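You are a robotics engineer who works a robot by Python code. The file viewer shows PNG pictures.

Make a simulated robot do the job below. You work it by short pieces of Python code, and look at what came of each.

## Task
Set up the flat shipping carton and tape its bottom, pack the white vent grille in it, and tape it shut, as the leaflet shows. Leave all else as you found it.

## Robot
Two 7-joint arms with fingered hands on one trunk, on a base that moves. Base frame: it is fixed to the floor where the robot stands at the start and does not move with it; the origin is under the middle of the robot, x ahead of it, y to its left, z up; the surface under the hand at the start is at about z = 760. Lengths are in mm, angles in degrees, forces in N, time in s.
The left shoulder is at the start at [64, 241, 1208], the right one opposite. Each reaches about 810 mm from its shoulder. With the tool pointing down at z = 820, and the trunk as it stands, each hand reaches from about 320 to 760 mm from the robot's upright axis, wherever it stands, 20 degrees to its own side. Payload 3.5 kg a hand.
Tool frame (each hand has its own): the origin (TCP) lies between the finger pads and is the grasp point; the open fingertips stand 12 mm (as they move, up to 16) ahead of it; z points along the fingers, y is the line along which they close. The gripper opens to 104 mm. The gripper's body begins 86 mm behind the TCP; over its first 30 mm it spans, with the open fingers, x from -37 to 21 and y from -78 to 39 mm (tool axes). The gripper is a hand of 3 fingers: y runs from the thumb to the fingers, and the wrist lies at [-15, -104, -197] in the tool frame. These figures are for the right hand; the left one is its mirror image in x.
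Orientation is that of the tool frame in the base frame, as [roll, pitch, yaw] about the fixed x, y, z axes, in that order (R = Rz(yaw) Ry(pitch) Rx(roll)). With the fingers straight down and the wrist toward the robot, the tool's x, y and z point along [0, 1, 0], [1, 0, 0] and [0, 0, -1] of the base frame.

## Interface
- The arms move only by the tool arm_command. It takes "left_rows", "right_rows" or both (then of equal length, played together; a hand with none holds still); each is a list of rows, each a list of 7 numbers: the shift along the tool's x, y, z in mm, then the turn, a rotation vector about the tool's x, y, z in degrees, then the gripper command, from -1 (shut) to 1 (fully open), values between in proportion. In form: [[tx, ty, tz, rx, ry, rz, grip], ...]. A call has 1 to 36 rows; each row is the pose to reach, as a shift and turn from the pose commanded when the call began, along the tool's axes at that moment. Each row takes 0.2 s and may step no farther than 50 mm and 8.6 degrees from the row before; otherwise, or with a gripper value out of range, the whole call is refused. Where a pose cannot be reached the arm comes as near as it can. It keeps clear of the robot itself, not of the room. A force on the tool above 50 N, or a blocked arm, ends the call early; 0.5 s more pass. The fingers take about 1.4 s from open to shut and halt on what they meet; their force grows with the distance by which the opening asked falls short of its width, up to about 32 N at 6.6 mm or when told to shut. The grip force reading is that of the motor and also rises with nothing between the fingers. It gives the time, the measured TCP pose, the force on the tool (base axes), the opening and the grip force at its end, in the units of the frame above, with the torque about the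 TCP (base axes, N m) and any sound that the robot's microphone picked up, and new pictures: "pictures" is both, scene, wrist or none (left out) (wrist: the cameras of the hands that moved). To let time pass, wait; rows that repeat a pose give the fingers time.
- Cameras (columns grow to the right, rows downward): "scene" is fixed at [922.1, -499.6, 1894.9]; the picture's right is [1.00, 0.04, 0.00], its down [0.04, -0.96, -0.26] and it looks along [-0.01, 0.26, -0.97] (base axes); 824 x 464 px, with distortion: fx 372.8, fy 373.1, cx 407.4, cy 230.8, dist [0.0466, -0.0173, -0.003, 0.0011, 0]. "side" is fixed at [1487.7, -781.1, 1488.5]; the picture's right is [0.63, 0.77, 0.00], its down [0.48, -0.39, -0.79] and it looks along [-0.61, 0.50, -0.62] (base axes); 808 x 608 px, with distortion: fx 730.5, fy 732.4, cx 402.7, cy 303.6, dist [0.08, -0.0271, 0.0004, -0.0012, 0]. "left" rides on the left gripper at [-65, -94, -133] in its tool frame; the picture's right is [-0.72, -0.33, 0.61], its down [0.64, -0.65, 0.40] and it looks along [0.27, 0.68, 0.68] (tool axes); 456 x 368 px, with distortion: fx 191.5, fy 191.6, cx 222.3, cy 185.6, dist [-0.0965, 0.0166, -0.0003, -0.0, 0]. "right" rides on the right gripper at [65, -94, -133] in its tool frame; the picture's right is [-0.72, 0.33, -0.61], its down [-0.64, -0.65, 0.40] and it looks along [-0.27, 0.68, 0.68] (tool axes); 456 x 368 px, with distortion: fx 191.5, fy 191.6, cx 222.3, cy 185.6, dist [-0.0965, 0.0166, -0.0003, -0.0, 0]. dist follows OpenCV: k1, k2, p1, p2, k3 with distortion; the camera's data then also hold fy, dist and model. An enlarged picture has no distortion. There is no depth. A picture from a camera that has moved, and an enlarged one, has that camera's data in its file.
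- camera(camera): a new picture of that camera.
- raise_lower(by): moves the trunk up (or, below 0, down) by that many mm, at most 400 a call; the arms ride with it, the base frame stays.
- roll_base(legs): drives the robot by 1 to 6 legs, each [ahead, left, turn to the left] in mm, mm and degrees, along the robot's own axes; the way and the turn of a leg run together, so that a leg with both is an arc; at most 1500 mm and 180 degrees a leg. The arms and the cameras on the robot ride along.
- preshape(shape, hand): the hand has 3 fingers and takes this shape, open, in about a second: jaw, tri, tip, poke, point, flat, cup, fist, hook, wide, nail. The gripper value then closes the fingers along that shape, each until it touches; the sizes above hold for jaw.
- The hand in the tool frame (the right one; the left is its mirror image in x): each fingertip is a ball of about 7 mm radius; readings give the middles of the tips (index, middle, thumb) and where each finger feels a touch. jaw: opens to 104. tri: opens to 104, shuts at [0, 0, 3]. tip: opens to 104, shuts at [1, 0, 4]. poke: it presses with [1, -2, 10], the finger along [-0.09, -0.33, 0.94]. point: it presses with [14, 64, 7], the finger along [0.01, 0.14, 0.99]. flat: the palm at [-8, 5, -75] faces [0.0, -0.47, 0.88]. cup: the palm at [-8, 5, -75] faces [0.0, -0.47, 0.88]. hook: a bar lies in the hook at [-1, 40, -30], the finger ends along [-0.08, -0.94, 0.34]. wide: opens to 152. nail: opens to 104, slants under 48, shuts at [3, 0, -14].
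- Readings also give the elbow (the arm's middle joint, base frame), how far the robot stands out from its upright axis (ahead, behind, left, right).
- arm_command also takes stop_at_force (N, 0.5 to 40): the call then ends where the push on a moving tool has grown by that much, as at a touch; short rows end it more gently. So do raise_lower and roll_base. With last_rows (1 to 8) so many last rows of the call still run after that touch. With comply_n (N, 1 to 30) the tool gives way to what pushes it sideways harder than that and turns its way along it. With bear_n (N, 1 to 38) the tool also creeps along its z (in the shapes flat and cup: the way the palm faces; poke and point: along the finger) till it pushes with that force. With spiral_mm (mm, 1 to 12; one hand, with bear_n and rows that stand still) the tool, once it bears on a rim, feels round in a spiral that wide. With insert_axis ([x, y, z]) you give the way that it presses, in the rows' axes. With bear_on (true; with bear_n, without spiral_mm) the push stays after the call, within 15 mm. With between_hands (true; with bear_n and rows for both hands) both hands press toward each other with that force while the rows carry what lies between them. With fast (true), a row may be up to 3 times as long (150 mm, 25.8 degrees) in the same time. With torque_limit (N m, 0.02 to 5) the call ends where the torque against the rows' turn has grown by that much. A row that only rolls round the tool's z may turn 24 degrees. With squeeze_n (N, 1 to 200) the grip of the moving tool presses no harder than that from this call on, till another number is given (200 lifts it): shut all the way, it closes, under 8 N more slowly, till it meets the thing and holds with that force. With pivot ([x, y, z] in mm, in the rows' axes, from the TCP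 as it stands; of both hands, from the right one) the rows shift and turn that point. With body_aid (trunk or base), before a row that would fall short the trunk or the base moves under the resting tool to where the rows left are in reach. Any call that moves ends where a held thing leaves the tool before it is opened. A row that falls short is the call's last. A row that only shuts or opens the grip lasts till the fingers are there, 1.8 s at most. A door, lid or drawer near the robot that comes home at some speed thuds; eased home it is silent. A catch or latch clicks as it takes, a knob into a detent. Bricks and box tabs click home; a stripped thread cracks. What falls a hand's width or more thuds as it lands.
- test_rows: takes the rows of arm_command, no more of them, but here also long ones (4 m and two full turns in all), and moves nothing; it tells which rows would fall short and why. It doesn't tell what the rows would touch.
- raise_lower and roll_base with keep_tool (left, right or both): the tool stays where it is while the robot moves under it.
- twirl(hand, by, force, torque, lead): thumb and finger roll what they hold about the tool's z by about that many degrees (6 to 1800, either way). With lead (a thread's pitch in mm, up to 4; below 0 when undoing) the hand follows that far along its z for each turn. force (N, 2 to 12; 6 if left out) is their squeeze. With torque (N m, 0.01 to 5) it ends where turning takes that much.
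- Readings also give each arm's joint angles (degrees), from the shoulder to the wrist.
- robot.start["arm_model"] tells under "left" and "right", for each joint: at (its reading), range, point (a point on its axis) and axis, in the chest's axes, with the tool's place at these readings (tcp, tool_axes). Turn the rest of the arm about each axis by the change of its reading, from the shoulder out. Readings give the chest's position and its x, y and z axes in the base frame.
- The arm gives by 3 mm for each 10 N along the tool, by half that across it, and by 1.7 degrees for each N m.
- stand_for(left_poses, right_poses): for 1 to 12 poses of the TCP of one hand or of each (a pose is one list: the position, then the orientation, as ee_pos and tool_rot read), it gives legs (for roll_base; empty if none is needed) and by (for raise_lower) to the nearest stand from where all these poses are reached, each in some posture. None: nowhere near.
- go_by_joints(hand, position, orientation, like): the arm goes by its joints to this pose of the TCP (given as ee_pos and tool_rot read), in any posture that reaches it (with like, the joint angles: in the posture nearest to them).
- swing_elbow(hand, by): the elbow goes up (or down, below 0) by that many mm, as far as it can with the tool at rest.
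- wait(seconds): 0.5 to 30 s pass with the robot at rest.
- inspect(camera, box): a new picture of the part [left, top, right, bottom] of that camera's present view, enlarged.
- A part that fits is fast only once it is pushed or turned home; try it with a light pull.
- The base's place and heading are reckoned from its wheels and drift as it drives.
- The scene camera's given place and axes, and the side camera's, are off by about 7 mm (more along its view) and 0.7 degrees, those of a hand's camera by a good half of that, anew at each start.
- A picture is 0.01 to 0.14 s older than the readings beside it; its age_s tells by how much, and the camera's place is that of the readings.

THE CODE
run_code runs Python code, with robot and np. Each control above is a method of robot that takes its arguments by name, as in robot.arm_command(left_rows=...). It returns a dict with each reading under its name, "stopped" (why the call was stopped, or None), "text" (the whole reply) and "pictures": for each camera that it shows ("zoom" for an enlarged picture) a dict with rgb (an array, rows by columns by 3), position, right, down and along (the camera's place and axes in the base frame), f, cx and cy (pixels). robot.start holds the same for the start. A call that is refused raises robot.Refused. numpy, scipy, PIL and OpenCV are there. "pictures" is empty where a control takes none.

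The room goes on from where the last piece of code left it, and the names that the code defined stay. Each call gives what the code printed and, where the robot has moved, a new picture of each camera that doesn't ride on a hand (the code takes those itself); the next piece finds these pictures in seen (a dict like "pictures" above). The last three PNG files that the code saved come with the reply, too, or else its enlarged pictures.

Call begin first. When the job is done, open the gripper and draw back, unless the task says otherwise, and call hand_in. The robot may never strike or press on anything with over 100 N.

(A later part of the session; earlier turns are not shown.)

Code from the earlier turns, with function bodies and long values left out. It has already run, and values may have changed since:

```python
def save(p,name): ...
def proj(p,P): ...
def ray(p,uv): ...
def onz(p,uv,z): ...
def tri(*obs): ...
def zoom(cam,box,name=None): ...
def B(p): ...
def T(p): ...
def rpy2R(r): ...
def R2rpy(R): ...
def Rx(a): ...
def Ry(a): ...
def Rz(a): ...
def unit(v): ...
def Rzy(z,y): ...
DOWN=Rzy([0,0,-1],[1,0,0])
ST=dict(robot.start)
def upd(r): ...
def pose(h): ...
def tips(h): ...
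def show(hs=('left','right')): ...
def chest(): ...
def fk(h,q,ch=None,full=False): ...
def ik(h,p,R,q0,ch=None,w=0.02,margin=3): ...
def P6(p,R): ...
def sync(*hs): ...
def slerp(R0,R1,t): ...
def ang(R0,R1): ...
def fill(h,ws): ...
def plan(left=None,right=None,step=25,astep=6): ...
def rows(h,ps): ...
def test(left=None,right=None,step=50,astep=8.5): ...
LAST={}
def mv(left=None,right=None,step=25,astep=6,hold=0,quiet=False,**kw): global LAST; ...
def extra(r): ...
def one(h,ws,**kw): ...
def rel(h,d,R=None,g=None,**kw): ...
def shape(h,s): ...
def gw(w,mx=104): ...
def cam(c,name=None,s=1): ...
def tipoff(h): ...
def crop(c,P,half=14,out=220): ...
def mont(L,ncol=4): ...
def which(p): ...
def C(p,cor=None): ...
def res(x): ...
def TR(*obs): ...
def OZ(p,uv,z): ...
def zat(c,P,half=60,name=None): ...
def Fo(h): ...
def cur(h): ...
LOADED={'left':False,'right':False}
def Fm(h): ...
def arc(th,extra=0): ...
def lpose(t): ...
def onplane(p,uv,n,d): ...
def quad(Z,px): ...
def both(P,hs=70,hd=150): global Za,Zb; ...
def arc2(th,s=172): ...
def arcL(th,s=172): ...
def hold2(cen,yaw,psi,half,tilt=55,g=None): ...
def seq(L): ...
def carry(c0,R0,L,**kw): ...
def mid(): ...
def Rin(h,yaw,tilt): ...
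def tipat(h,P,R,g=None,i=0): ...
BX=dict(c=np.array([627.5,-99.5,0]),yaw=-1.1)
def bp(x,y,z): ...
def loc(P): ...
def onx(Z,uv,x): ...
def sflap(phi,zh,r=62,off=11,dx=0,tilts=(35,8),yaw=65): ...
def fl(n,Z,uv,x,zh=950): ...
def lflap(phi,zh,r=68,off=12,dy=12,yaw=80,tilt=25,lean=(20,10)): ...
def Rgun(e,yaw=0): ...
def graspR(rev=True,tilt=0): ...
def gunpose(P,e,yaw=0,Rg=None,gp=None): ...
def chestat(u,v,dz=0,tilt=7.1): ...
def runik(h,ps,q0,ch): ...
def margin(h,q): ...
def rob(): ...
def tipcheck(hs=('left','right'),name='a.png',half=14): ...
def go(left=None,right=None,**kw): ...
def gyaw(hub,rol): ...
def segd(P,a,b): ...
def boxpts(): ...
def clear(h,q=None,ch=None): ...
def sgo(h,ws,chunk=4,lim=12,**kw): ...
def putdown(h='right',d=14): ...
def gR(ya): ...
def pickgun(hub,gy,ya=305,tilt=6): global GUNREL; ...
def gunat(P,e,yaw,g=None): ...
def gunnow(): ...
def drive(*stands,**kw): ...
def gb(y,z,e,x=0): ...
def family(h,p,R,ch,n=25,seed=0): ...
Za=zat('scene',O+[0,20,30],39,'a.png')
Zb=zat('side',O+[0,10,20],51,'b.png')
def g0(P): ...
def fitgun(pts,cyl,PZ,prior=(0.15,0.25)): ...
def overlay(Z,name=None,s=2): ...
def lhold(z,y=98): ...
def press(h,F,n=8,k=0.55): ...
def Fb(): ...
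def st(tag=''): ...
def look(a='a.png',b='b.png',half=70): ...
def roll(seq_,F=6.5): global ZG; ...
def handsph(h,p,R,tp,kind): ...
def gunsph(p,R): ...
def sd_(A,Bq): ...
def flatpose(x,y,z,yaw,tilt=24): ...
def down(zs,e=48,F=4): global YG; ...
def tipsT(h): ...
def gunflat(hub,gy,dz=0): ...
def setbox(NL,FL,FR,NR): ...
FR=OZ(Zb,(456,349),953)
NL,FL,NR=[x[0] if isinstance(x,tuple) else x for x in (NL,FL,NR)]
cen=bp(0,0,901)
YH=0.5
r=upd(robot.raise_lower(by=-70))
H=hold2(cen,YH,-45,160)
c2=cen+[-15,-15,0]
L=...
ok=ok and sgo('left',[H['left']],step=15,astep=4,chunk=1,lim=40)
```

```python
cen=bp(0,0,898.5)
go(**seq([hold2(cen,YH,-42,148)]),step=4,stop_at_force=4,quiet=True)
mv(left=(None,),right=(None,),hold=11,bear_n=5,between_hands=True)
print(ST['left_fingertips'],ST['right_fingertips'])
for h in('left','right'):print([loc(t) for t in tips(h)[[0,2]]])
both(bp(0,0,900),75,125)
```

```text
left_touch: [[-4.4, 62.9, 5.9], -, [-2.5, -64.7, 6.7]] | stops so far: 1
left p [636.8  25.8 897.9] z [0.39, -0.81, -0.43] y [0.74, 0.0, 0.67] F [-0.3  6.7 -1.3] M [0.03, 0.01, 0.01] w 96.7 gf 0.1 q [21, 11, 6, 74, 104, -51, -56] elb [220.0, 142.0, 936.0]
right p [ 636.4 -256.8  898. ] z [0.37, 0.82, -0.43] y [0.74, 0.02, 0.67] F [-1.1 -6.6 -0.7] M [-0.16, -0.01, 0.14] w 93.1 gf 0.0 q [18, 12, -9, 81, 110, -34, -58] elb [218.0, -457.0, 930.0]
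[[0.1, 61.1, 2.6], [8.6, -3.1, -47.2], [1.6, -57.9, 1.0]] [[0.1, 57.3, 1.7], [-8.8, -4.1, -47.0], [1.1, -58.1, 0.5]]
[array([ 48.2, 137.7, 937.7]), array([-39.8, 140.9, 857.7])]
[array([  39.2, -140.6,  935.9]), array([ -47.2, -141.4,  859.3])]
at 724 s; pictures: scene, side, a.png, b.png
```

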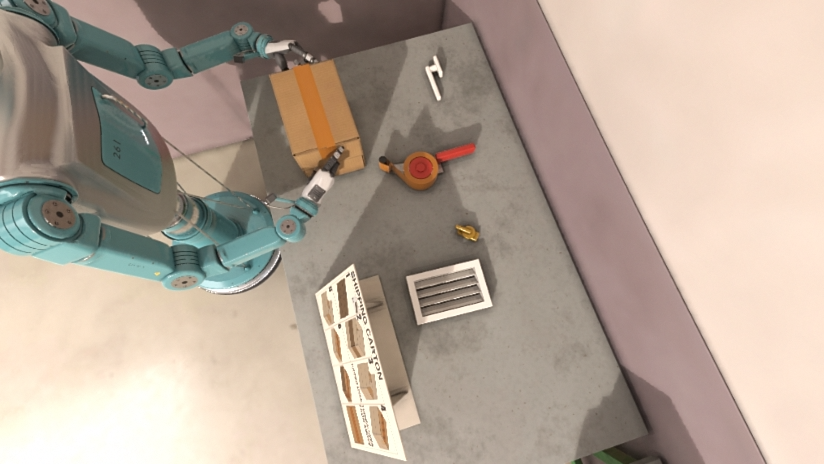

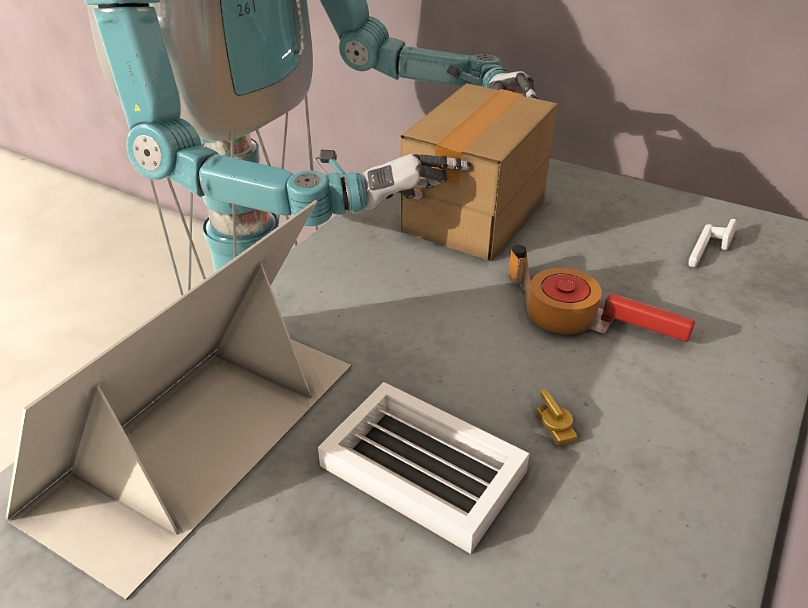

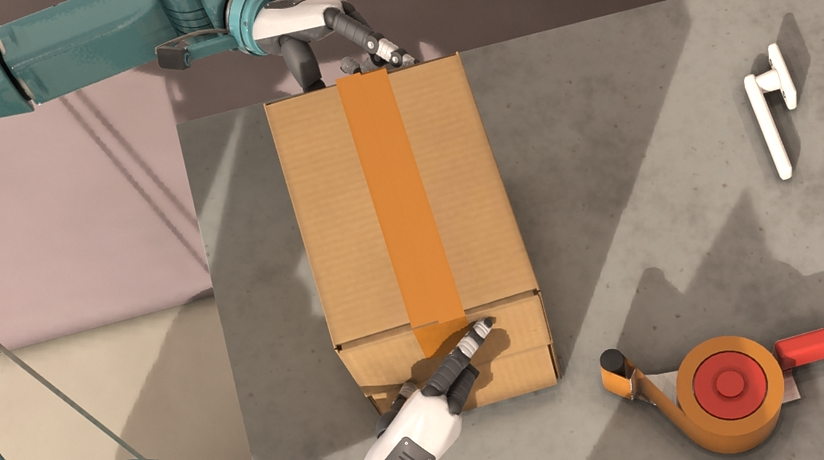

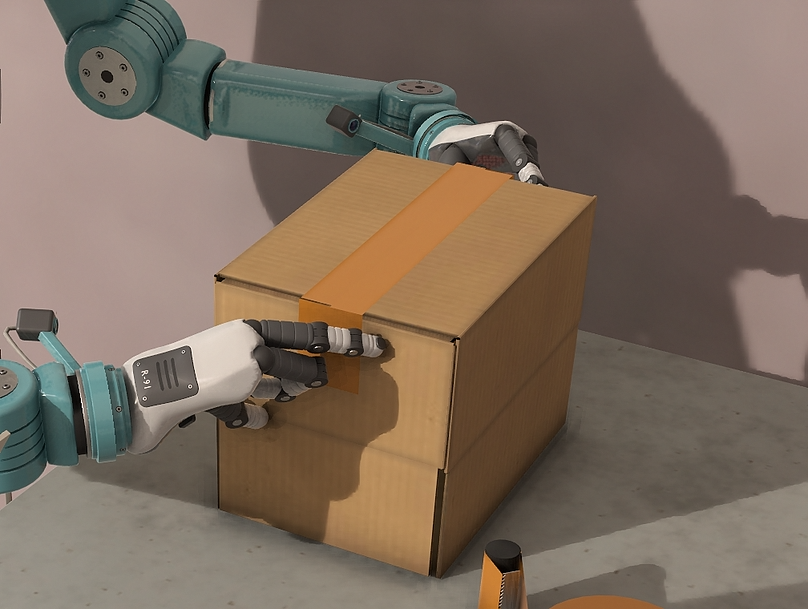

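```python
I3=np.eye(3);KW=dict(bear_n=5.5,between_hands=True)
m=mid();print(m)
r=carry(m,I3,[(m+[-10,0,55],I3)],step=8,hold=1,**KW)
print(clear('left'),clear('right'))
if r and not r['stopped'] and abs(Fm('left')[1])>3:
    m=mid();r=carry(m,I3,[(m+[-8,-8,0],Ry(23)),(m+[-15,-15,0],Ry(46))],step=10,astep=3.5,hold=1,**KW)
    print(mid(),clear('left'),clear('right'))
both(bp(0,0,900),75,125)
```

```text
[ 637.7 -115.3  897.7]
   left_touch: [[-3.2, 55.5, 10.5], -, [-5.5, -60.7, 7.9]] | stops so far: 1
left p [627.7  27.8 954.1] z [0.4, -0.81, -0.43] y [0.74, 0.01, 0.67] F [ 0.7  4.8 -0.6] M [-0.05, -0.02, 0.05] w 82.8 gf 0.0 q [19, 14, 4, 87, 99, -47, -42] elb [205.0, 160.0, 935.0]
right p [ 626.8 -258.3  950.5] z [0.37, 0.82, -0.43] y [0.75, 0.01, 0.67] F [-0.1 -6.2 -1.8] M [-0.1, 0.04, 0.13] w 92.5 gf 0.0 q [18, 20, -14, 94, 101, -26, -38] elb [213.0, -499.0, 937.0]
{'leaf': 751, 'box': 140, 'wall': 196, 'table': 150} {'leaf': 147, 'box': 143, 'wall': 783, 'table': 149}
   left_touch: [[-3.2, 53.1, 10.6], -, [-6.2, -61.1, 8.1]] | stops so far: 1
left p [614.2  13.5 952.3] z [-0.03, -0.81, -0.59] y [1.0, 0.01, -0.07] F [ 0.6  5.7 -0.3] M [-0.01, -0.02, 0.08] w 84.0 gf 0.1 q [31, 28, -11, 94, 68, -64, 31] elb [250.0, 218.0, 980.0]
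right p [ 611.  -272.3  953.8] z [-0.05, 0.82, -0.57] y [1.0, 0.01, -0.07] F [-0.6 -6.2 -0.6] M [0.01, 0.01, 0.06] w 93.5 gf 0.1 q [31, 31, -21, 100, 64, -55, 44] elb [267.0, -546.0, 985.0]
[ 611.9 -130.4  952.8] {'leaf': 739, 'box': 148, 'wall': 162, 'table': 254} {'leaf': 149, 'box': 174, 'wall': 783, 'table': 252}
at 735 s; pictures: scene, side, a.png, b.png
```

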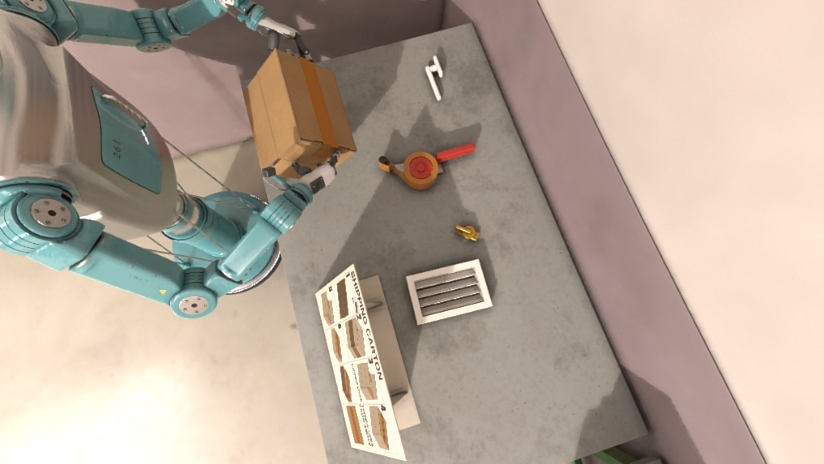

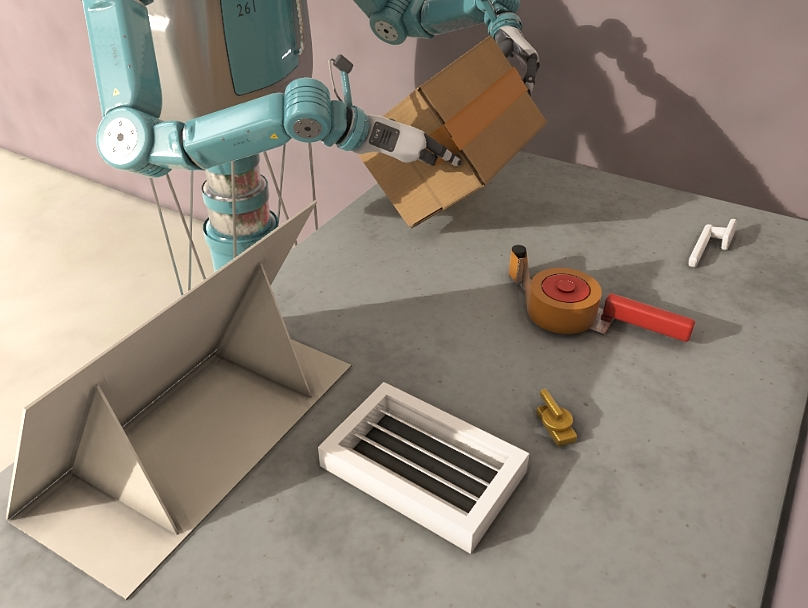

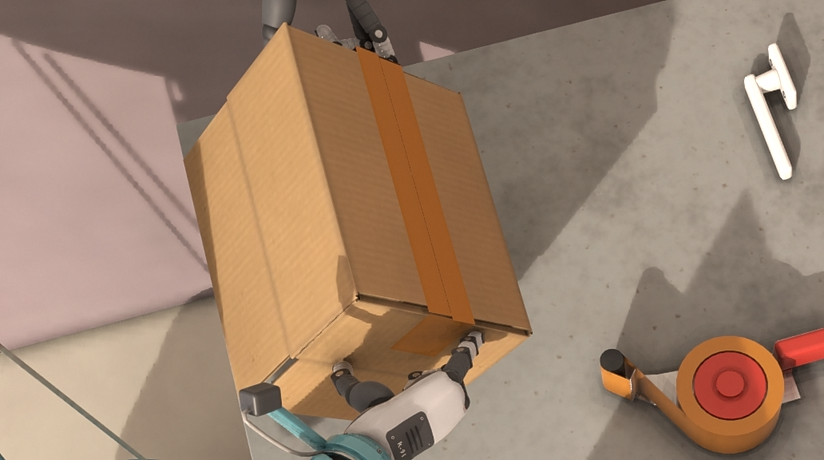

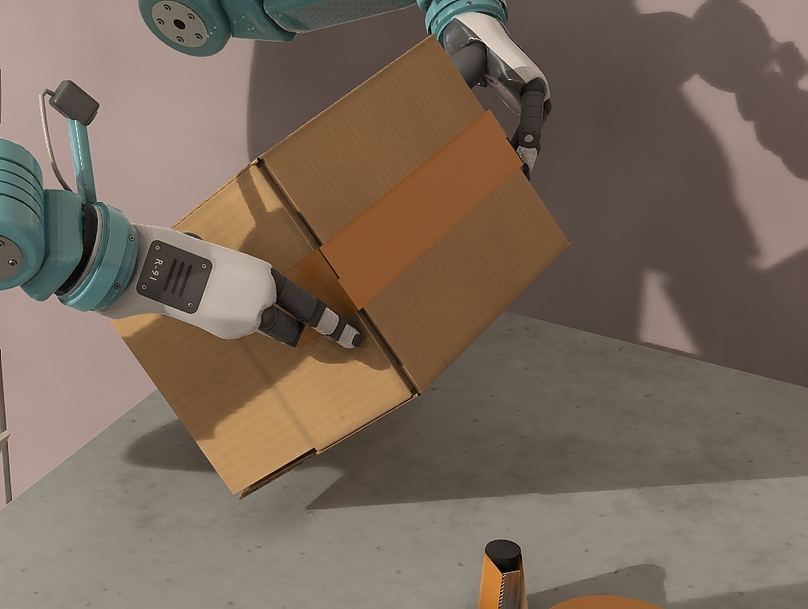

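```python
m=mid();r=carry(m,I3,[(m+[4,-4,-12],Ry(23)),(m+[10,-8,-45],Ry(46)),(np.r_[m[:2]+[12,-10],868],Ry(46))],step=10,astep=3.5,hold=1,**KW)
print(mid(),clear('left'),clear('right'))
both(np.r_[mid()[:2],860]-[40,0,0],75,125)
```

```text
left_touch: [[-4.4, 54.6, 10.6], -, [-6.1, -61.8, 8.0]] | stops so far: 1
left p [625.3   2.7 863.6] z [-0.45, -0.81, -0.38] y [0.65, 0.0, -0.76] F [ 0.5  6.6 -1.1] M [0.11, -0.05, 0.06] w 84.2 gf 0.1 q [58, 16, -24, 40, 68, -86, 37] elb [359.0, 159.0, 1051.0]
right p [ 624.6 -283.3  867.3] z [-0.44, 0.82, -0.36] y [0.64, 0.01, -0.77] F [-0.  -5.2 -0.5] M [0.06, -0.03, 0.05] w 93.5 gf 0.1 q [53, 20, -29, 51, 75, -82, 46] elb [358.0, -486.0, 1033.0]
[ 623.9 -141.2  865.4] {'leaf': 718, 'box': 112, 'wall': 220, 'table': 204} {'leaf': 94, 'box': 166, 'wall': 783, 'table': 202}
at 744 s; pictures: scene, side, a.png, b.png
```

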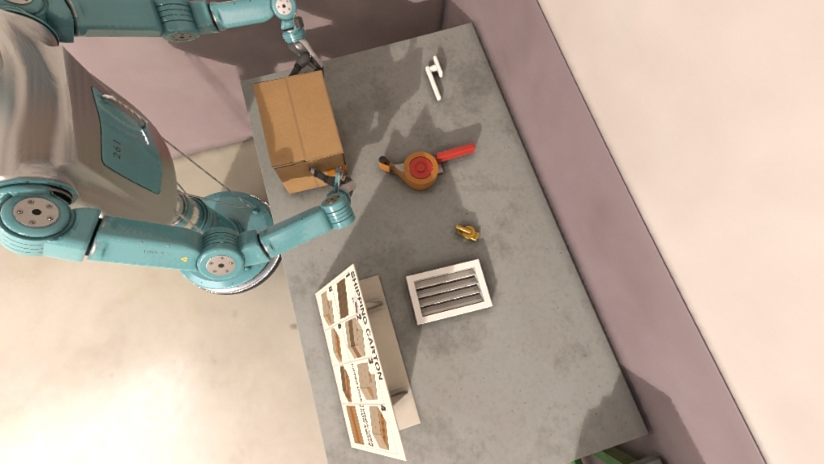

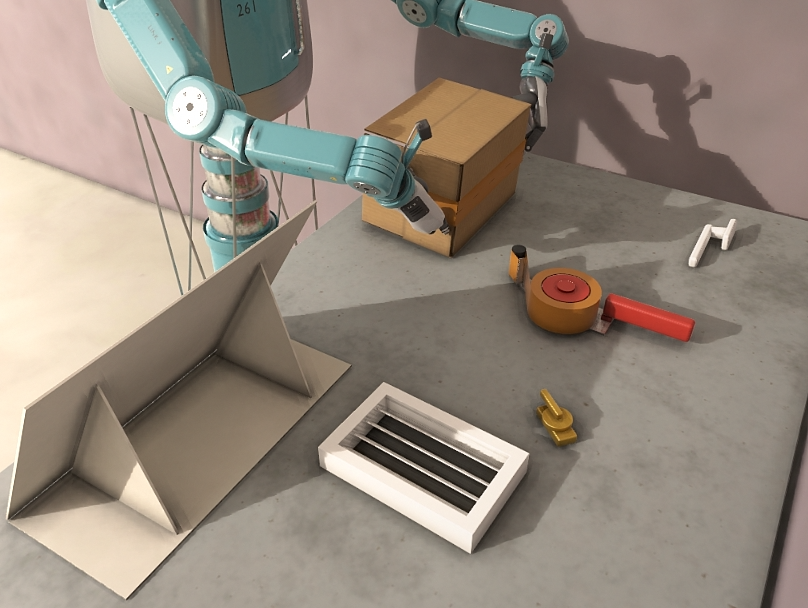

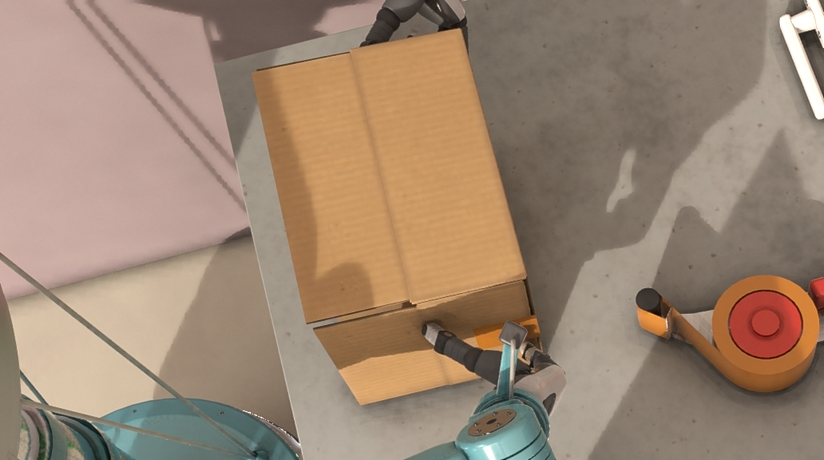

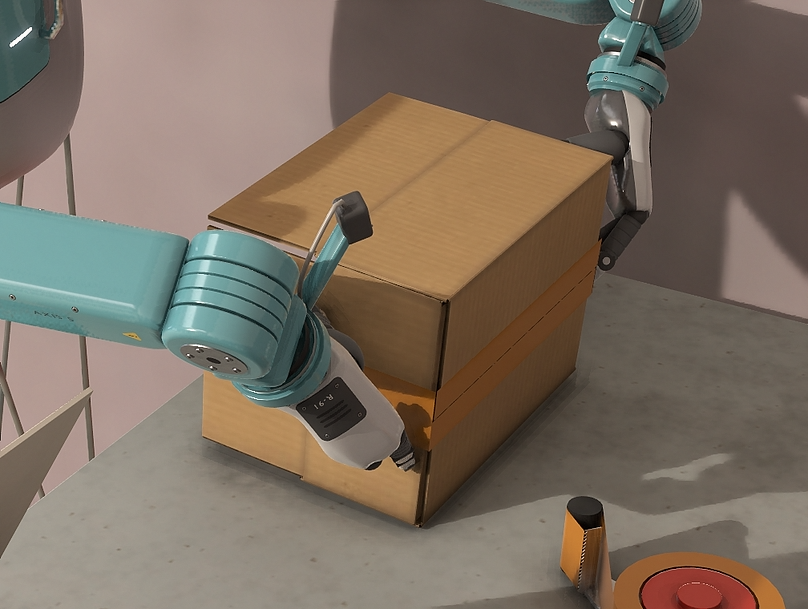

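```python
for n,a,b in [('flapL',(253,72),(390,93)),('flapR',(307,323),(208,217)),('botL',(461,29),(614,156)),('botR',(526,277),(448,298)),('lowflapR',(360,405),(203,436))]:
    print(n,TR((Za,a),(Zb,b)))
```

```text
flapL (array([494.8, -11.2, 963.1]), [0.1, 0.1])
flapR (array([ 491.3, -266.9,  957.2]), [0.1, 0.1])
botL (array([687.8, -11.5, 953.6]), [0.6, 0.6])
botR (array([ 683.8, -273.3,  949.2]), [0.8, 0.8])
lowflapR (array([ 483.4, -272.5,  778.5]), [0.8, 0.8])
at 744 s; pictures: none, as the robot has not moved
```

```python
m=mid();r=carry(m,I3,[(m+[0,0,-8],Ry(-2))],step=2,astep=1,hold=2,**KW)
def release(d=22):
    sync();y=unit((pose('left')[0]-pose('right')[0])*[1,1,0])
    mv(left=[(pose('left')[0]+5*y,None,1),(pose('left')[0]+d*y,None,1)],right=[(pose('right')[0]-5*y,None,1),(pose('right')[0]-d*y,None,1)],step=3,hold=1)
release()
both(np.r_[mid()[:2],860]-[40,0,0],75,125)
```

```text
left_touch: [[-4.0, 53.0, 11.1], -, [-4.9, -61.6, 7.7]] | stops so far: 1
left p [625.1   2.2 858.7] z [-0.43, -0.81, -0.4] y [0.67, 0.01, -0.74] F [ 0.4  5.2 -0.5] M [0.05, -0.08, 0.05] w 84.1 gf 0.0 q [56, 17, -23, 42, 68, -84, 36] elb [358.0, 161.0, 1049.0]
right p [ 625.4 -282.8  860.6] z [-0.43, 0.82, -0.38] y [0.67, 0.01, -0.74] F [ 0.7 -5.6  3.3] M [-0.04, -0.04, -0.04] w 94.2 gf 0.0 q [52, 20, -29, 53, 74, -80, 45] elb [352.0, -489.0, 1026.0]
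   stops so far: 1
left p [625.4  22.8 859.6] z [-0.44, -0.81, -0.39] y [0.67, 0.0, -0.75] F [0.4 0.8 0.1] M [0.0, -0.02, -0.04] w 98.3 gf 0.2 q [58, 18, -23, 38, 69, -85, 33] elb [357.0, 165.0, 1052.0]
right p [ 624.2 -302.2  860.1] z [-0.43, 0.82, -0.38] y [0.67, 0.01, -0.74] F [ 0.3 -0.2 -0.3] M [-0.02, 0.01, 0.01] w 94.1 gf 0.1 q [52, 22, -28, 51, 75, -81, 43] elb [351.0, -492.0, 1033.0]
at 752 s; pictures: scene, side, a.png, b.png
```

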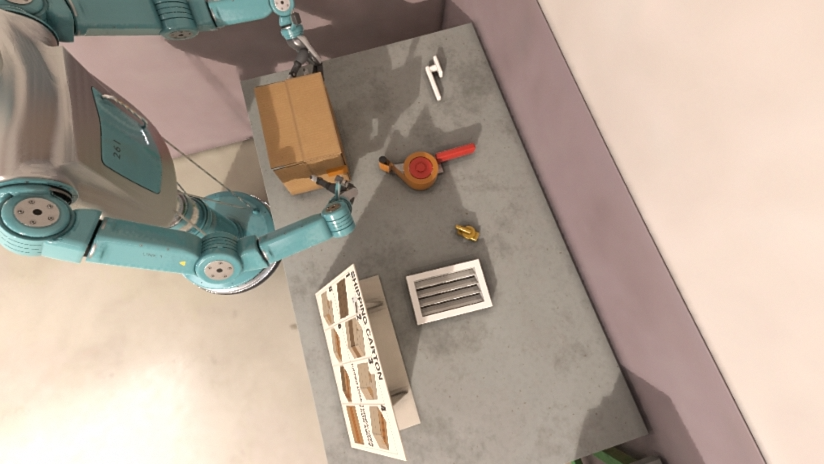

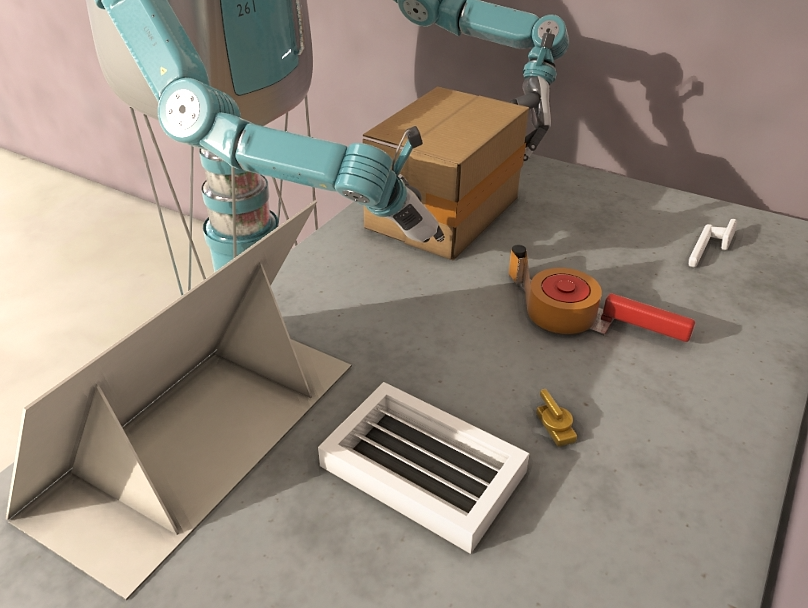

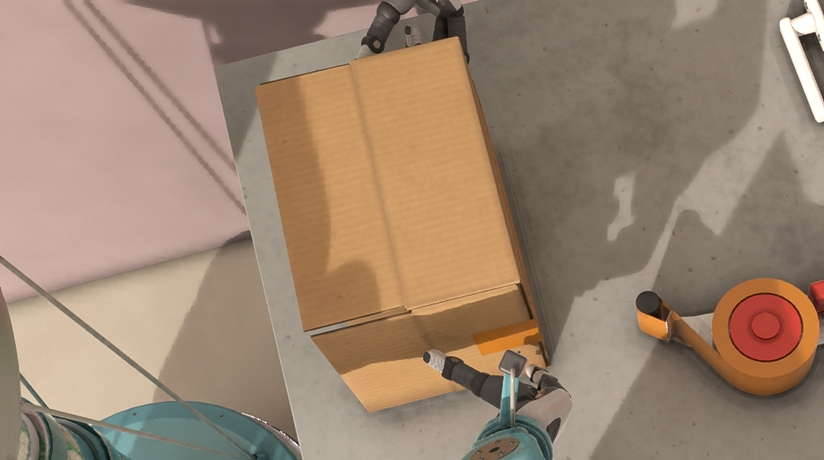

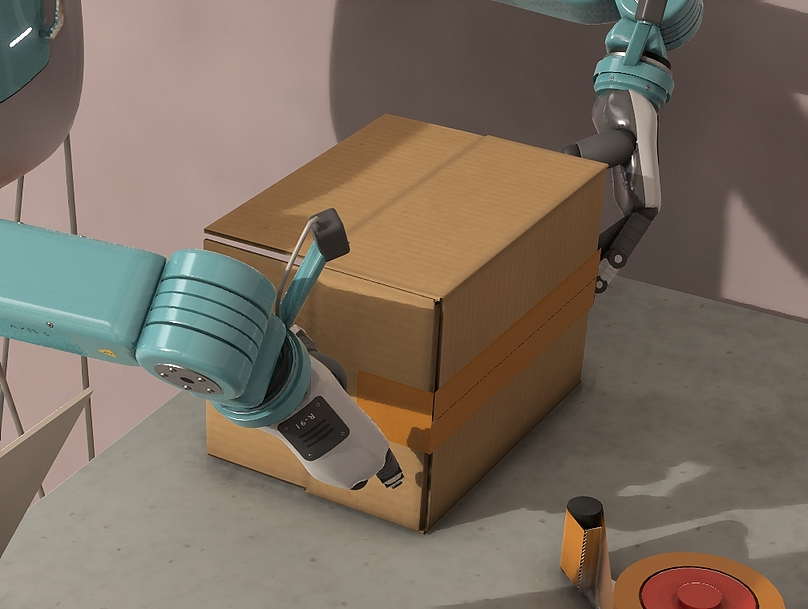

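```python
P={n:TR((Za,a),(Zb,b))[0] for n,a,b in [('botL',(458,37),(608,164)),('botR',(517,283),(441,298)),('foldL',(351,63),(486,136)),('flapL',(256,86),(387,114)),('flapR',(304,330),(204,230))]}
print(P)
YH=-0.5
cen=np.r_[(P['botL']+P['botR'])[:2]/2-[54,-0.5],853];print(cen)
BX['c']=np.array([585,cen[1],0.]);BX['yaw']=YH;BX['top']=948;BX['hx']=98
def go2(L,chunk=3,lim=30,step=12,astep=4,**kw):
    t=test(**seq(L)).split('\n')[0]
    if 'every' not in t: print(t);return False
    P_=plan(**seq(L),step=step,astep=astep);n=len(P_['left']);was=dict(LOADED);LOADED['left']=LOADED['right']=True;ok=True
    for i in range(0,n,chunk):
        mv(left=P_['left'][i:i+chunk],right=P_['right'][i:i+chunk],quiet=True,**kw)
        c=[clear('left'),clear('right')]
        if LAST['stopped'] or min(min(x.values()) for x in c)<lim: print('HALT',c,LAST['stopped']);ok=False;break
    LOADED.update(was);show();print(clear('left'),clear('right'),extra(LAST));return ok
sync()
go2([hold2(cen+[0,0,5],YH,45,163),hold2(cen+[0,0,5],YH,0,163),hold2(cen,YH,-49,160)])
for h in('left','right'):print(tips(h)[[0,2]])
```

```text
{'botL': array([683.4,  -9.9, 945.7]), 'botR': array([ 676.3, -271.3,  945.9]), 'foldL': array([580.7,  -9.8, 945.7]), 'flapL': array([490.8,  -7.7, 943.8]), 'flapR': array([ 484.9, -262.9,  944.3])}
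[ 625.9 -140.1  853. ]
left p [625.7  21.8 853.1] z [0.43, -0.83, -0.37] y [0.65, -0.01, 0.76] F [-0.7  0.4  0.5] M [0.02, 0.02, -0.01] w 98.3 gf 0.1 q [24, 6, 13, 58, 110, -62, -79] elb [232.0, 122.0, 938.0]
right p [ 622.6 -302.4  854.4] z [0.44, 0.82, -0.38] y [0.66, -0.0, 0.75] F [-0.1  0.3 -0.1] M [0.0, 0.04, -0.01] w 94.1 gf 0.0 q [17, 6, 7, 68, 115, -52, -78] elb [215.0, -431.0, 925.0]
{'leaf': 718, 'box': 149, 'wall': 199, 'table': 31} {'leaf': 87, 'box': 150, 'wall': 783, 'table': 34} stops so far: 1
[[665.2  20.3 897.3]
 [588.6  19.7 808.1]]
[[ 661.6 -301.2  896.7]
 [ 585.7 -301.1  809.1]]
at 768 s; pictures: scene, side
```

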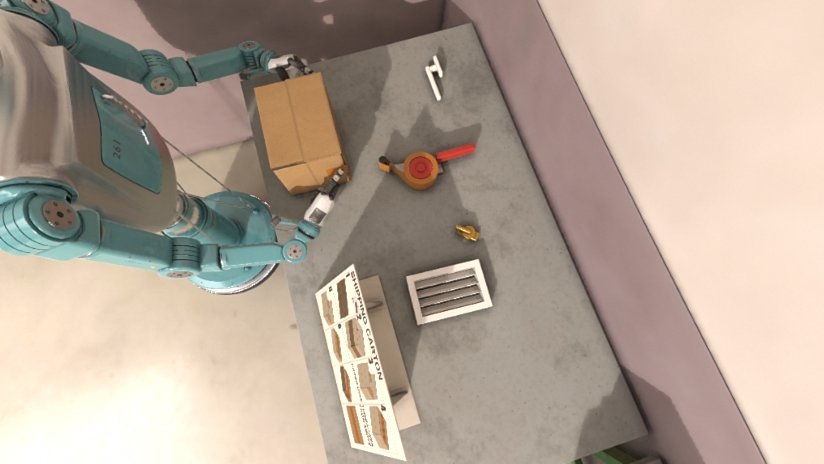

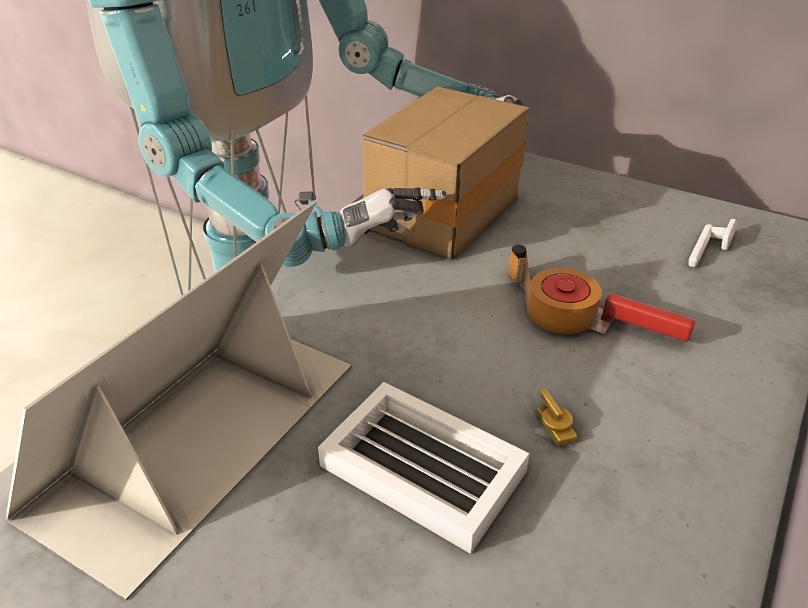

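```python
cen=cen+[1,-3,0]
go(**seq([hold2(cen,YH,-49,149)]),step=4,stop_at_force=4,quiet=True)
mv(left=(None,),right=(None,),hold=11,bear_n=5,between_hands=True)
for h in('left','right'):print(tips(h)[[0,2]])
m=mid();r=carry(m,I3,[(m+[0,0,45],I3)],step=8,hold=1,**KW)
if r and not r['stopped'] and abs(Fm('left')[1])>3:
    m=mid();r=carry(m,I3,[(m+[0,-3,0],Ry(23)),(m+[0,-6,0],Ry(46))],step=10,astep=3.5,hold=1,**KW)
    print(mid(),clear('left'),clear('right'))
both(np.r_[mid()[:2],880],75,125)
```

```text
left_touch: [[-2.9, 63.2, 6.6], -, [-2.8, -59.5, 7.3]] | stops so far: 1
left p [628.2  -3.4 852.7] z [0.43, -0.82, -0.38] y [0.66, -0.0, 0.75] F [ 0.1  5.4 -0.5] M [-0.07, 0.05, 0.07] w 100.8 gf 0.1 q [23, 3, 12, 60, 109, -59, -78] elb [227.0, 104.0, 931.0]
right p [ 625.6 -285.8  854.2] z [0.44, 0.81, -0.38] y [0.66, -0.01, 0.75] F [-0.9 -7.5  0.2] M [-0.18, -0.02, 0.11] w 89.6 gf 0.0 q [17, 4, 7, 68, 113, -51, -79] elb [211.0, -424.0, 922.0]
[[668.3  -4.7 896.4]
 [589.5  -4.5 807.9]]
[[ 664.7 -284.8  896.4]
 [ 586.6 -284.5  808.6]]
   left_touch: [[-2.9, 58.4, 8.6], -, -] | stops so far: 1
left p [628.7  -0.4 899.5] z [0.43, -0.82, -0.37] y [0.66, 0.01, 0.75] F [1.2 5.3 0.7] M [-0.24, 0.03, 0.26] w 96.6 gf 0.1 q [20, 4, 10, 73, 105, -55, -67] elb [216.0, 109.0, 928.0]
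right p [ 625.  -287.3  898.2] z [0.45, 0.81, -0.38] y [0.66, -0.01, 0.75] F [-1.4 -6.6 -1.9] M [-0.1, -0.04, 0.1] w 84.1 gf 0.2 q [15, 6, 4, 80, 109, -45, -68] elb [201.0, -435.0, 922.0]
   left_touch: [[-3.5, 53.7, 11.0], -, [-4.3, -60.7, 7.6]] | stops so far: 1
left p [629.9  -7.1 894.1] z [0.04, -0.82, -0.58] y [1.0, 0.01, 0.06] F [0.2 4.2 1.4] M [-0.06, -0.08, 0.23] w 91.1 gf 0.1 q [27, 18, -7, 85, 67, -56, 12] elb [245.0, 175.0, 954.0]
right p [ 629.6 -293.3  900.3] z [0.05, 0.81, -0.58] y [1.0, -0.02, 0.06] F [-0.1 -5.8  2.4] M [-0.0, -0.13, -0.3] w 96.7 gf 0.1 q [25, 24, -14, 91, 66, -48, 23] elb [241.0, -519.0, 957.0]
[ 624.5 -150.2  895.5] {'leaf': 716, 'box': 125, 'wall': 206, 'table': 181} {'leaf': 115, 'box': 146, 'wall': 783, 'table': 187}
at 784 s; pictures: scene, side, a.png, b.png
```

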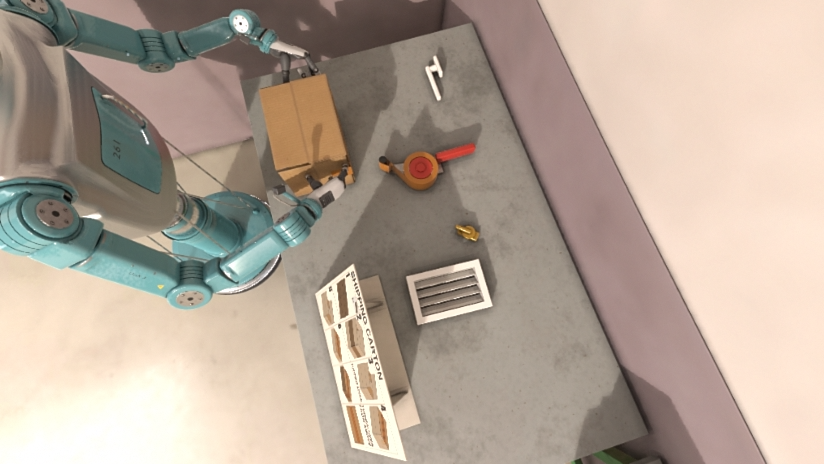

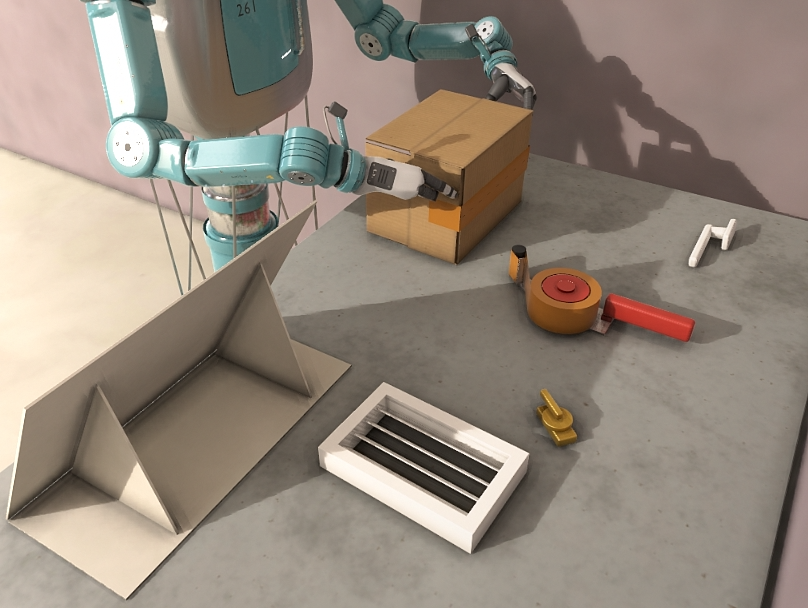

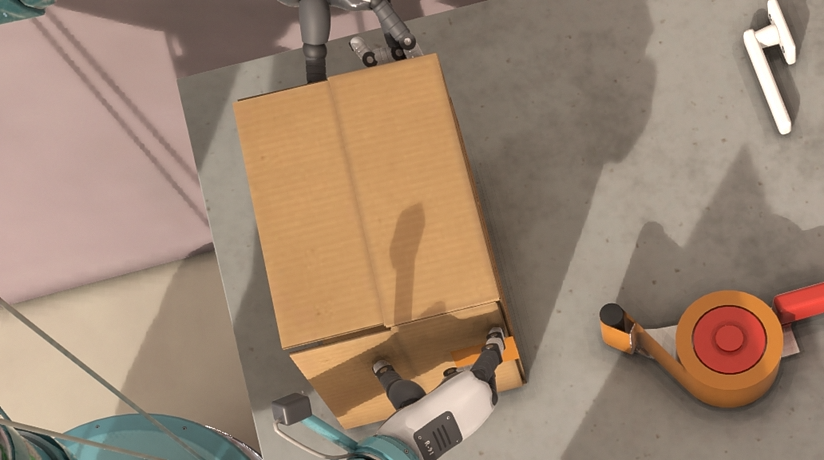

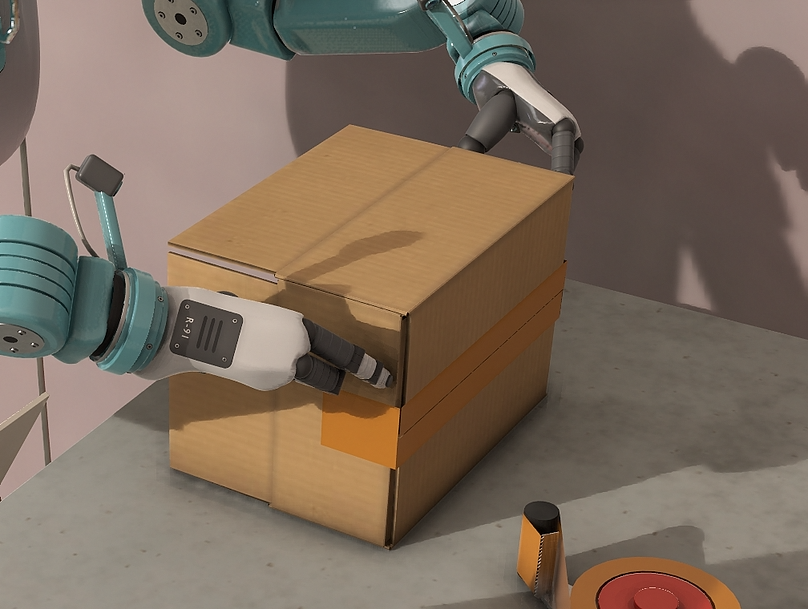

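```python
release(20)
both(np.r_[585,-150,860],75,125)
print(ST['left_fingertips'],ST['right_fingertips'])
```

```text
stops so far: 1
left p [629.1  11.  893.6] z [0.02, -0.81, -0.58] y [1.0, -0.01, 0.05] F [-0.3 -0.6  1.4] M [-0.03, -0.01, -0.06] w 95.0 gf 0.0 q [28, 20, -6, 83, 70, -57, 10] elb [244.0, 181.0, 958.0]
right p [ 627.2 -311.3  898.4] z [0.04, 0.81, -0.58] y [1.0, -0.01, 0.05] F [ 0.8 -0.6 -0.2] M [-0.01, -0.03, 0.0] w 92.2 gf 0.0 q [25, 26, -12, 90, 70, -49, 20] elb [240.0, -528.0, 965.0]
[[0.1, 55.9, 2.8], [8.6, -3.1, -47.2], [-0.1, -59.2, 0.8]] [[1.5, 57.6, 2.3], [-8.8, -4.1, -47.0], [0.0, -59.3, 1.8]]
at 790 s; pictures: scene, side, a.png, b.png
```

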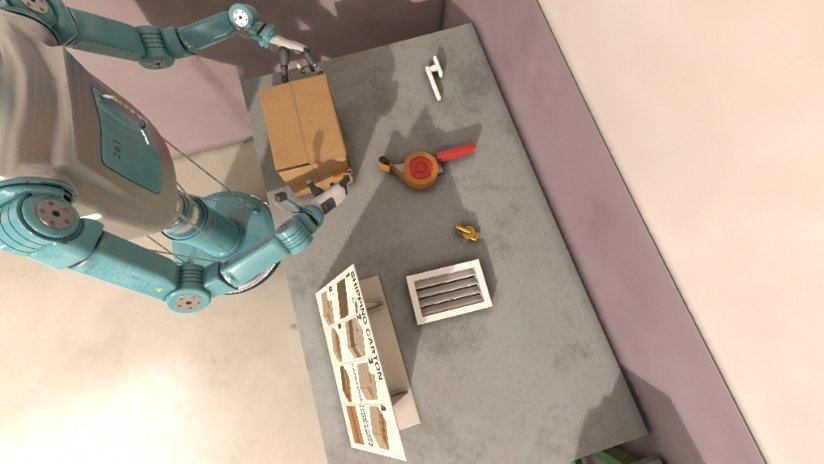

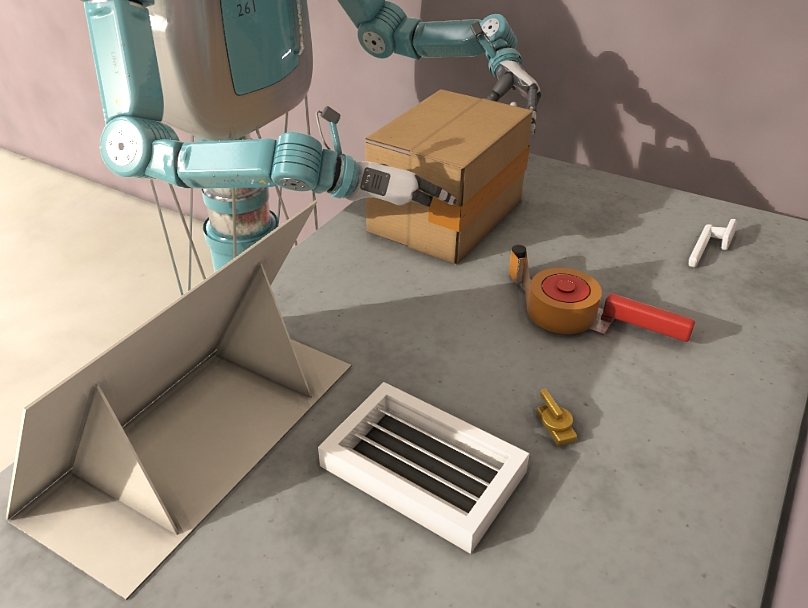

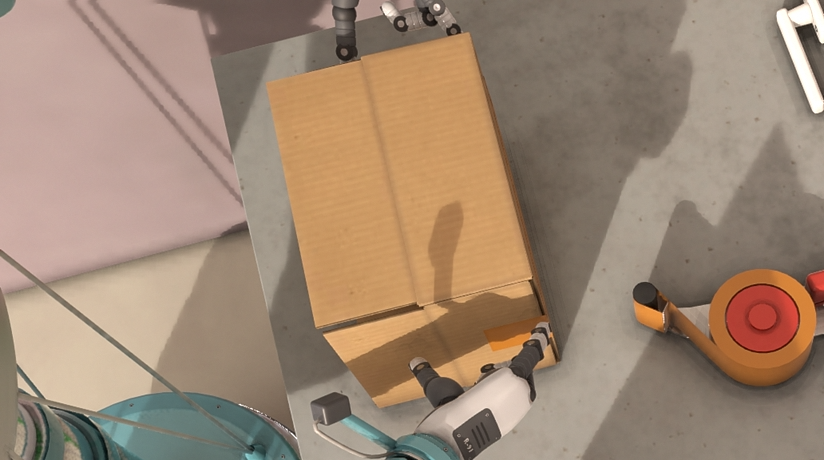

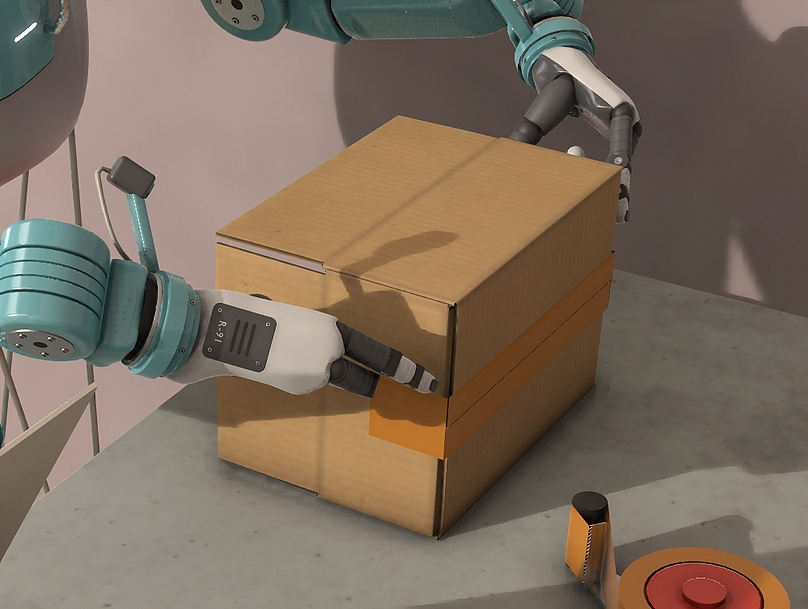

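```python
P={n:TR((Za,a),(Zb,b))[0] for n,a,b in [('botL',(469,32),(623,166)),('botR',(529,280),(456,305)),('foldL',(361,57),(500,138)),('foldR',(418,304),(326,266))]}
P['lowfoldR']=OZ(Zb,(319,495),761);P['lowbotR']=OZ(Zb,(440,539),761)
print(P)
TH=np.array([0,-59.3,1.5])
def hold3(Pc,yaw,psi,half,lead=5,tilt=55):
    Y=Rz(yaw);o={}
    for h,s in(('left',1),('right',-1)):
        R=Y@Ry(psi)@Rz(s*lead)@Rx(-s*tilt)@DOWN
        o[h]=(np.array(Pc,float)+s*half*Y[:,1]-R@TH,R,None)
    return o
Pc=np.r_[(P['foldL']+P['foldR'])[:2]/2+[14,-3],853];print(Pc)
YH=-1
L=[hold3(Pc,YH,-62,160),hold3(Pc,YH,-62,141),hold3(Pc+[20,0,50],YH,-17,141),hold3(Pc+[30,0,50],YH,28,141),hold3(Pc+[30,0,0],YH,28,141)]
print(test(**seq(L)))
for d in L:print([ (d[h][0]+d[h][1]@[-15 if h=='right' else 15,-104,-197]).round() for h in d])
```

```text
{'botL': array([695.2, -18. , 946. ]), 'botR': array([ 687.9, -279.5,  944. ]), 'foldL': array([591.6, -15.5, 944.5]), 'foldR': array([ 587.6, -275.4,  944.4]), 'lowfoldR': array([ 587.8, -280. ,  761. ]), 'lowbotR': array([ 690.9, -283.3,  761. ])}
[ 603.6 -148.4  853. ]
every row is in reach
left fingertips at the last pose, as now bent (base frame): [[697.0, 243.0, 798.0], [641.0, 267.0, 846.0], [603.0, 203.0, 853.0]]
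right fingertips at the last pose, as now bent (base frame): [[793.0, -42.0, 798.0], [760.0, -95.0, 847.0], [692.0, -65.0, 852.0]]
[array([492., 180., 848.]), array([ 480., -473.,  848.])]
[array([491., 161., 848.]), array([ 481., -454.,  848.])]
[array([542., 161., 983.]), array([ 532., -455.,  983.])]
[array([ 634.,  159., 1021.]), array([ 623., -456., 1021.])]
[array([634., 159., 971.]), array([ 623., -456.,  971.])]
at 793 s; pictures: scene, side
```

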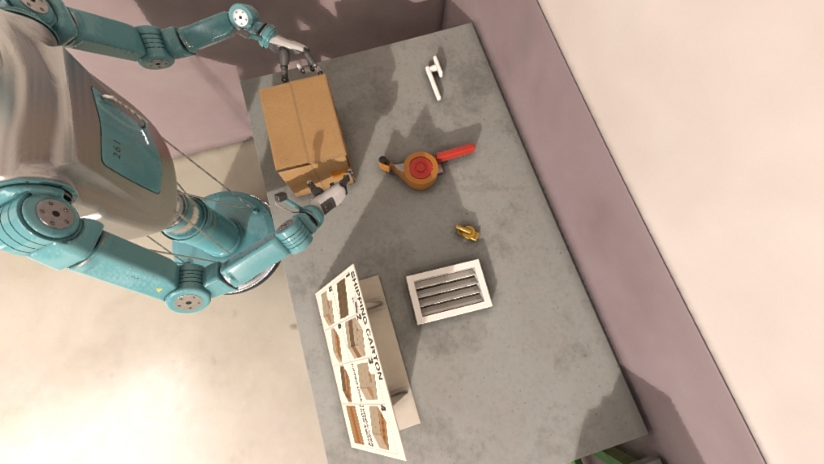

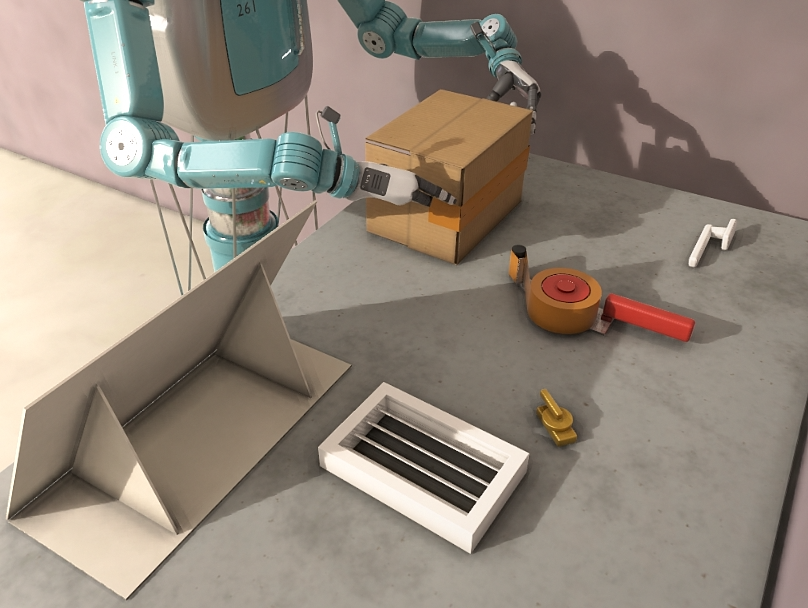

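```python
sync();BX['c']=np.array([594,-148,0.])
ok=go2([hold3(Pc+[-15,0,30],YH,-15,160),hold3(Pc,YH,-62,160)],lim=25)
def thm(): return (tips('left')[2]+tips('right')[2])/2
if ok:
    go(**seq([hold3(Pc,YH,-62,147)]),step=4,stop_at_force=4,quiet=True)
    mv(left=(None,),right=(None,),hold=11,bear_n=5.5,between_hands=True)
    for h in('left','right'):print(tips(h)[[0,2]])
    m=thm()
    def arc(t): return (m+[0.3*t,0,92*np.sin(np.radians(t))+93*np.cos(np.radians(t))-93+4],Ry(t))
    r=carry(m,I3,[arc(t) for t in (5,15,25,35,45)],step=8,astep=3,hold=1,**KW)
    print(thm(),clear('left'),clear('right'))
both(np.r_[610,-150,880],75,125)
```

```text
left p [632.6  19.7 906.1] z [0.53, -0.83, -0.2] y [0.47, 0.08, 0.88] F [ 0.5  0.6 -0.3] M [0.02, -0.02, 0.0] w 94.6 gf 0.1 q [25, 4, 14, 59, 121, -65, -89] elb [238.0, 110.0, 939.0]
right p [ 628.6 -315.3  904.7] z [0.55, 0.81, -0.21] y [0.46, -0.09, 0.88] F [-1.1  0.5 -0.3] M [0.02, -0.03, -0.01] w 92.2 gf 0.1 q [18, 1, 15, 69, 120, -60, -89] elb [218.0, -415.0, 925.0]
{'leaf': 708, 'box': 147, 'wall': 211, 'table': 39} {'leaf': 84, 'box': 146, 'wall': 783, 'table': 40} stops so far: 1
   left_touch: [-, -, [-3.1, -64.0, 7.8]] | stops so far: 1
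left p [633.5  -3.5 903.7] z [0.52, -0.82, -0.22] y [0.47, 0.07, 0.88] F [-0.3  7.2 -1.1] M [0.45, -0.03, -0.22] w 92.6 gf 0.0 q [24, 2, 13, 61, 119, -64, -89] elb [234.0, 99.0, 934.0]
right p [ 627.5 -297.4  906.5] z [0.55, 0.81, -0.22] y [0.47, -0.08, 0.88] F [ 0.2 -6.7 -0.6] M [-0.46, -0.01, 0.24] w 88.2 gf 0.0 q [18, 0, 13, 70, 118, -58, -89] elb [215.0, -406.0, 921.0]
[[662.3  -2.4 953.4]
 [609.3  -8.7 852.7]]
[[ 654.9 -299.2  957.2]
 [ 600.3 -291.   854.9]]
   left_touch: [-, -, [-3.7, -60.1, 7.8]] | stops so far: 1
left p [673.7  -4.9 912.5] z [0.21, -0.83, -0.51] y [0.95, 0.06, 0.29] F [-0.6  4.6 -0.5] M [0.12, -0.04, -0.28] w 88.8 gf 0.0 q [30, 19, -12, 77, 81, -40, -5] elb [255.0, 175.0, 961.0]
right p [ 670.9 -296.8  916. ] z [0.23, 0.81, -0.54] y [0.95, -0.08, 0.29] F [-0.5 -5.9 -0.9] M [-0.1, -0.03, 0.34] w 85.6 gf 0.0 q [26, 19, -11, 85, 71, -38, 5] elb [252.0, -497.0, 955.0]
[ 620.4 -150.4  898.1] {'leaf': 712, 'box': 128, 'wall': 202, 'table': 162} {'leaf': 108, 'box': 132, 'wall': 783, 'table': 171}
at 815 s; pictures: scene, side, a.png, b.png
```

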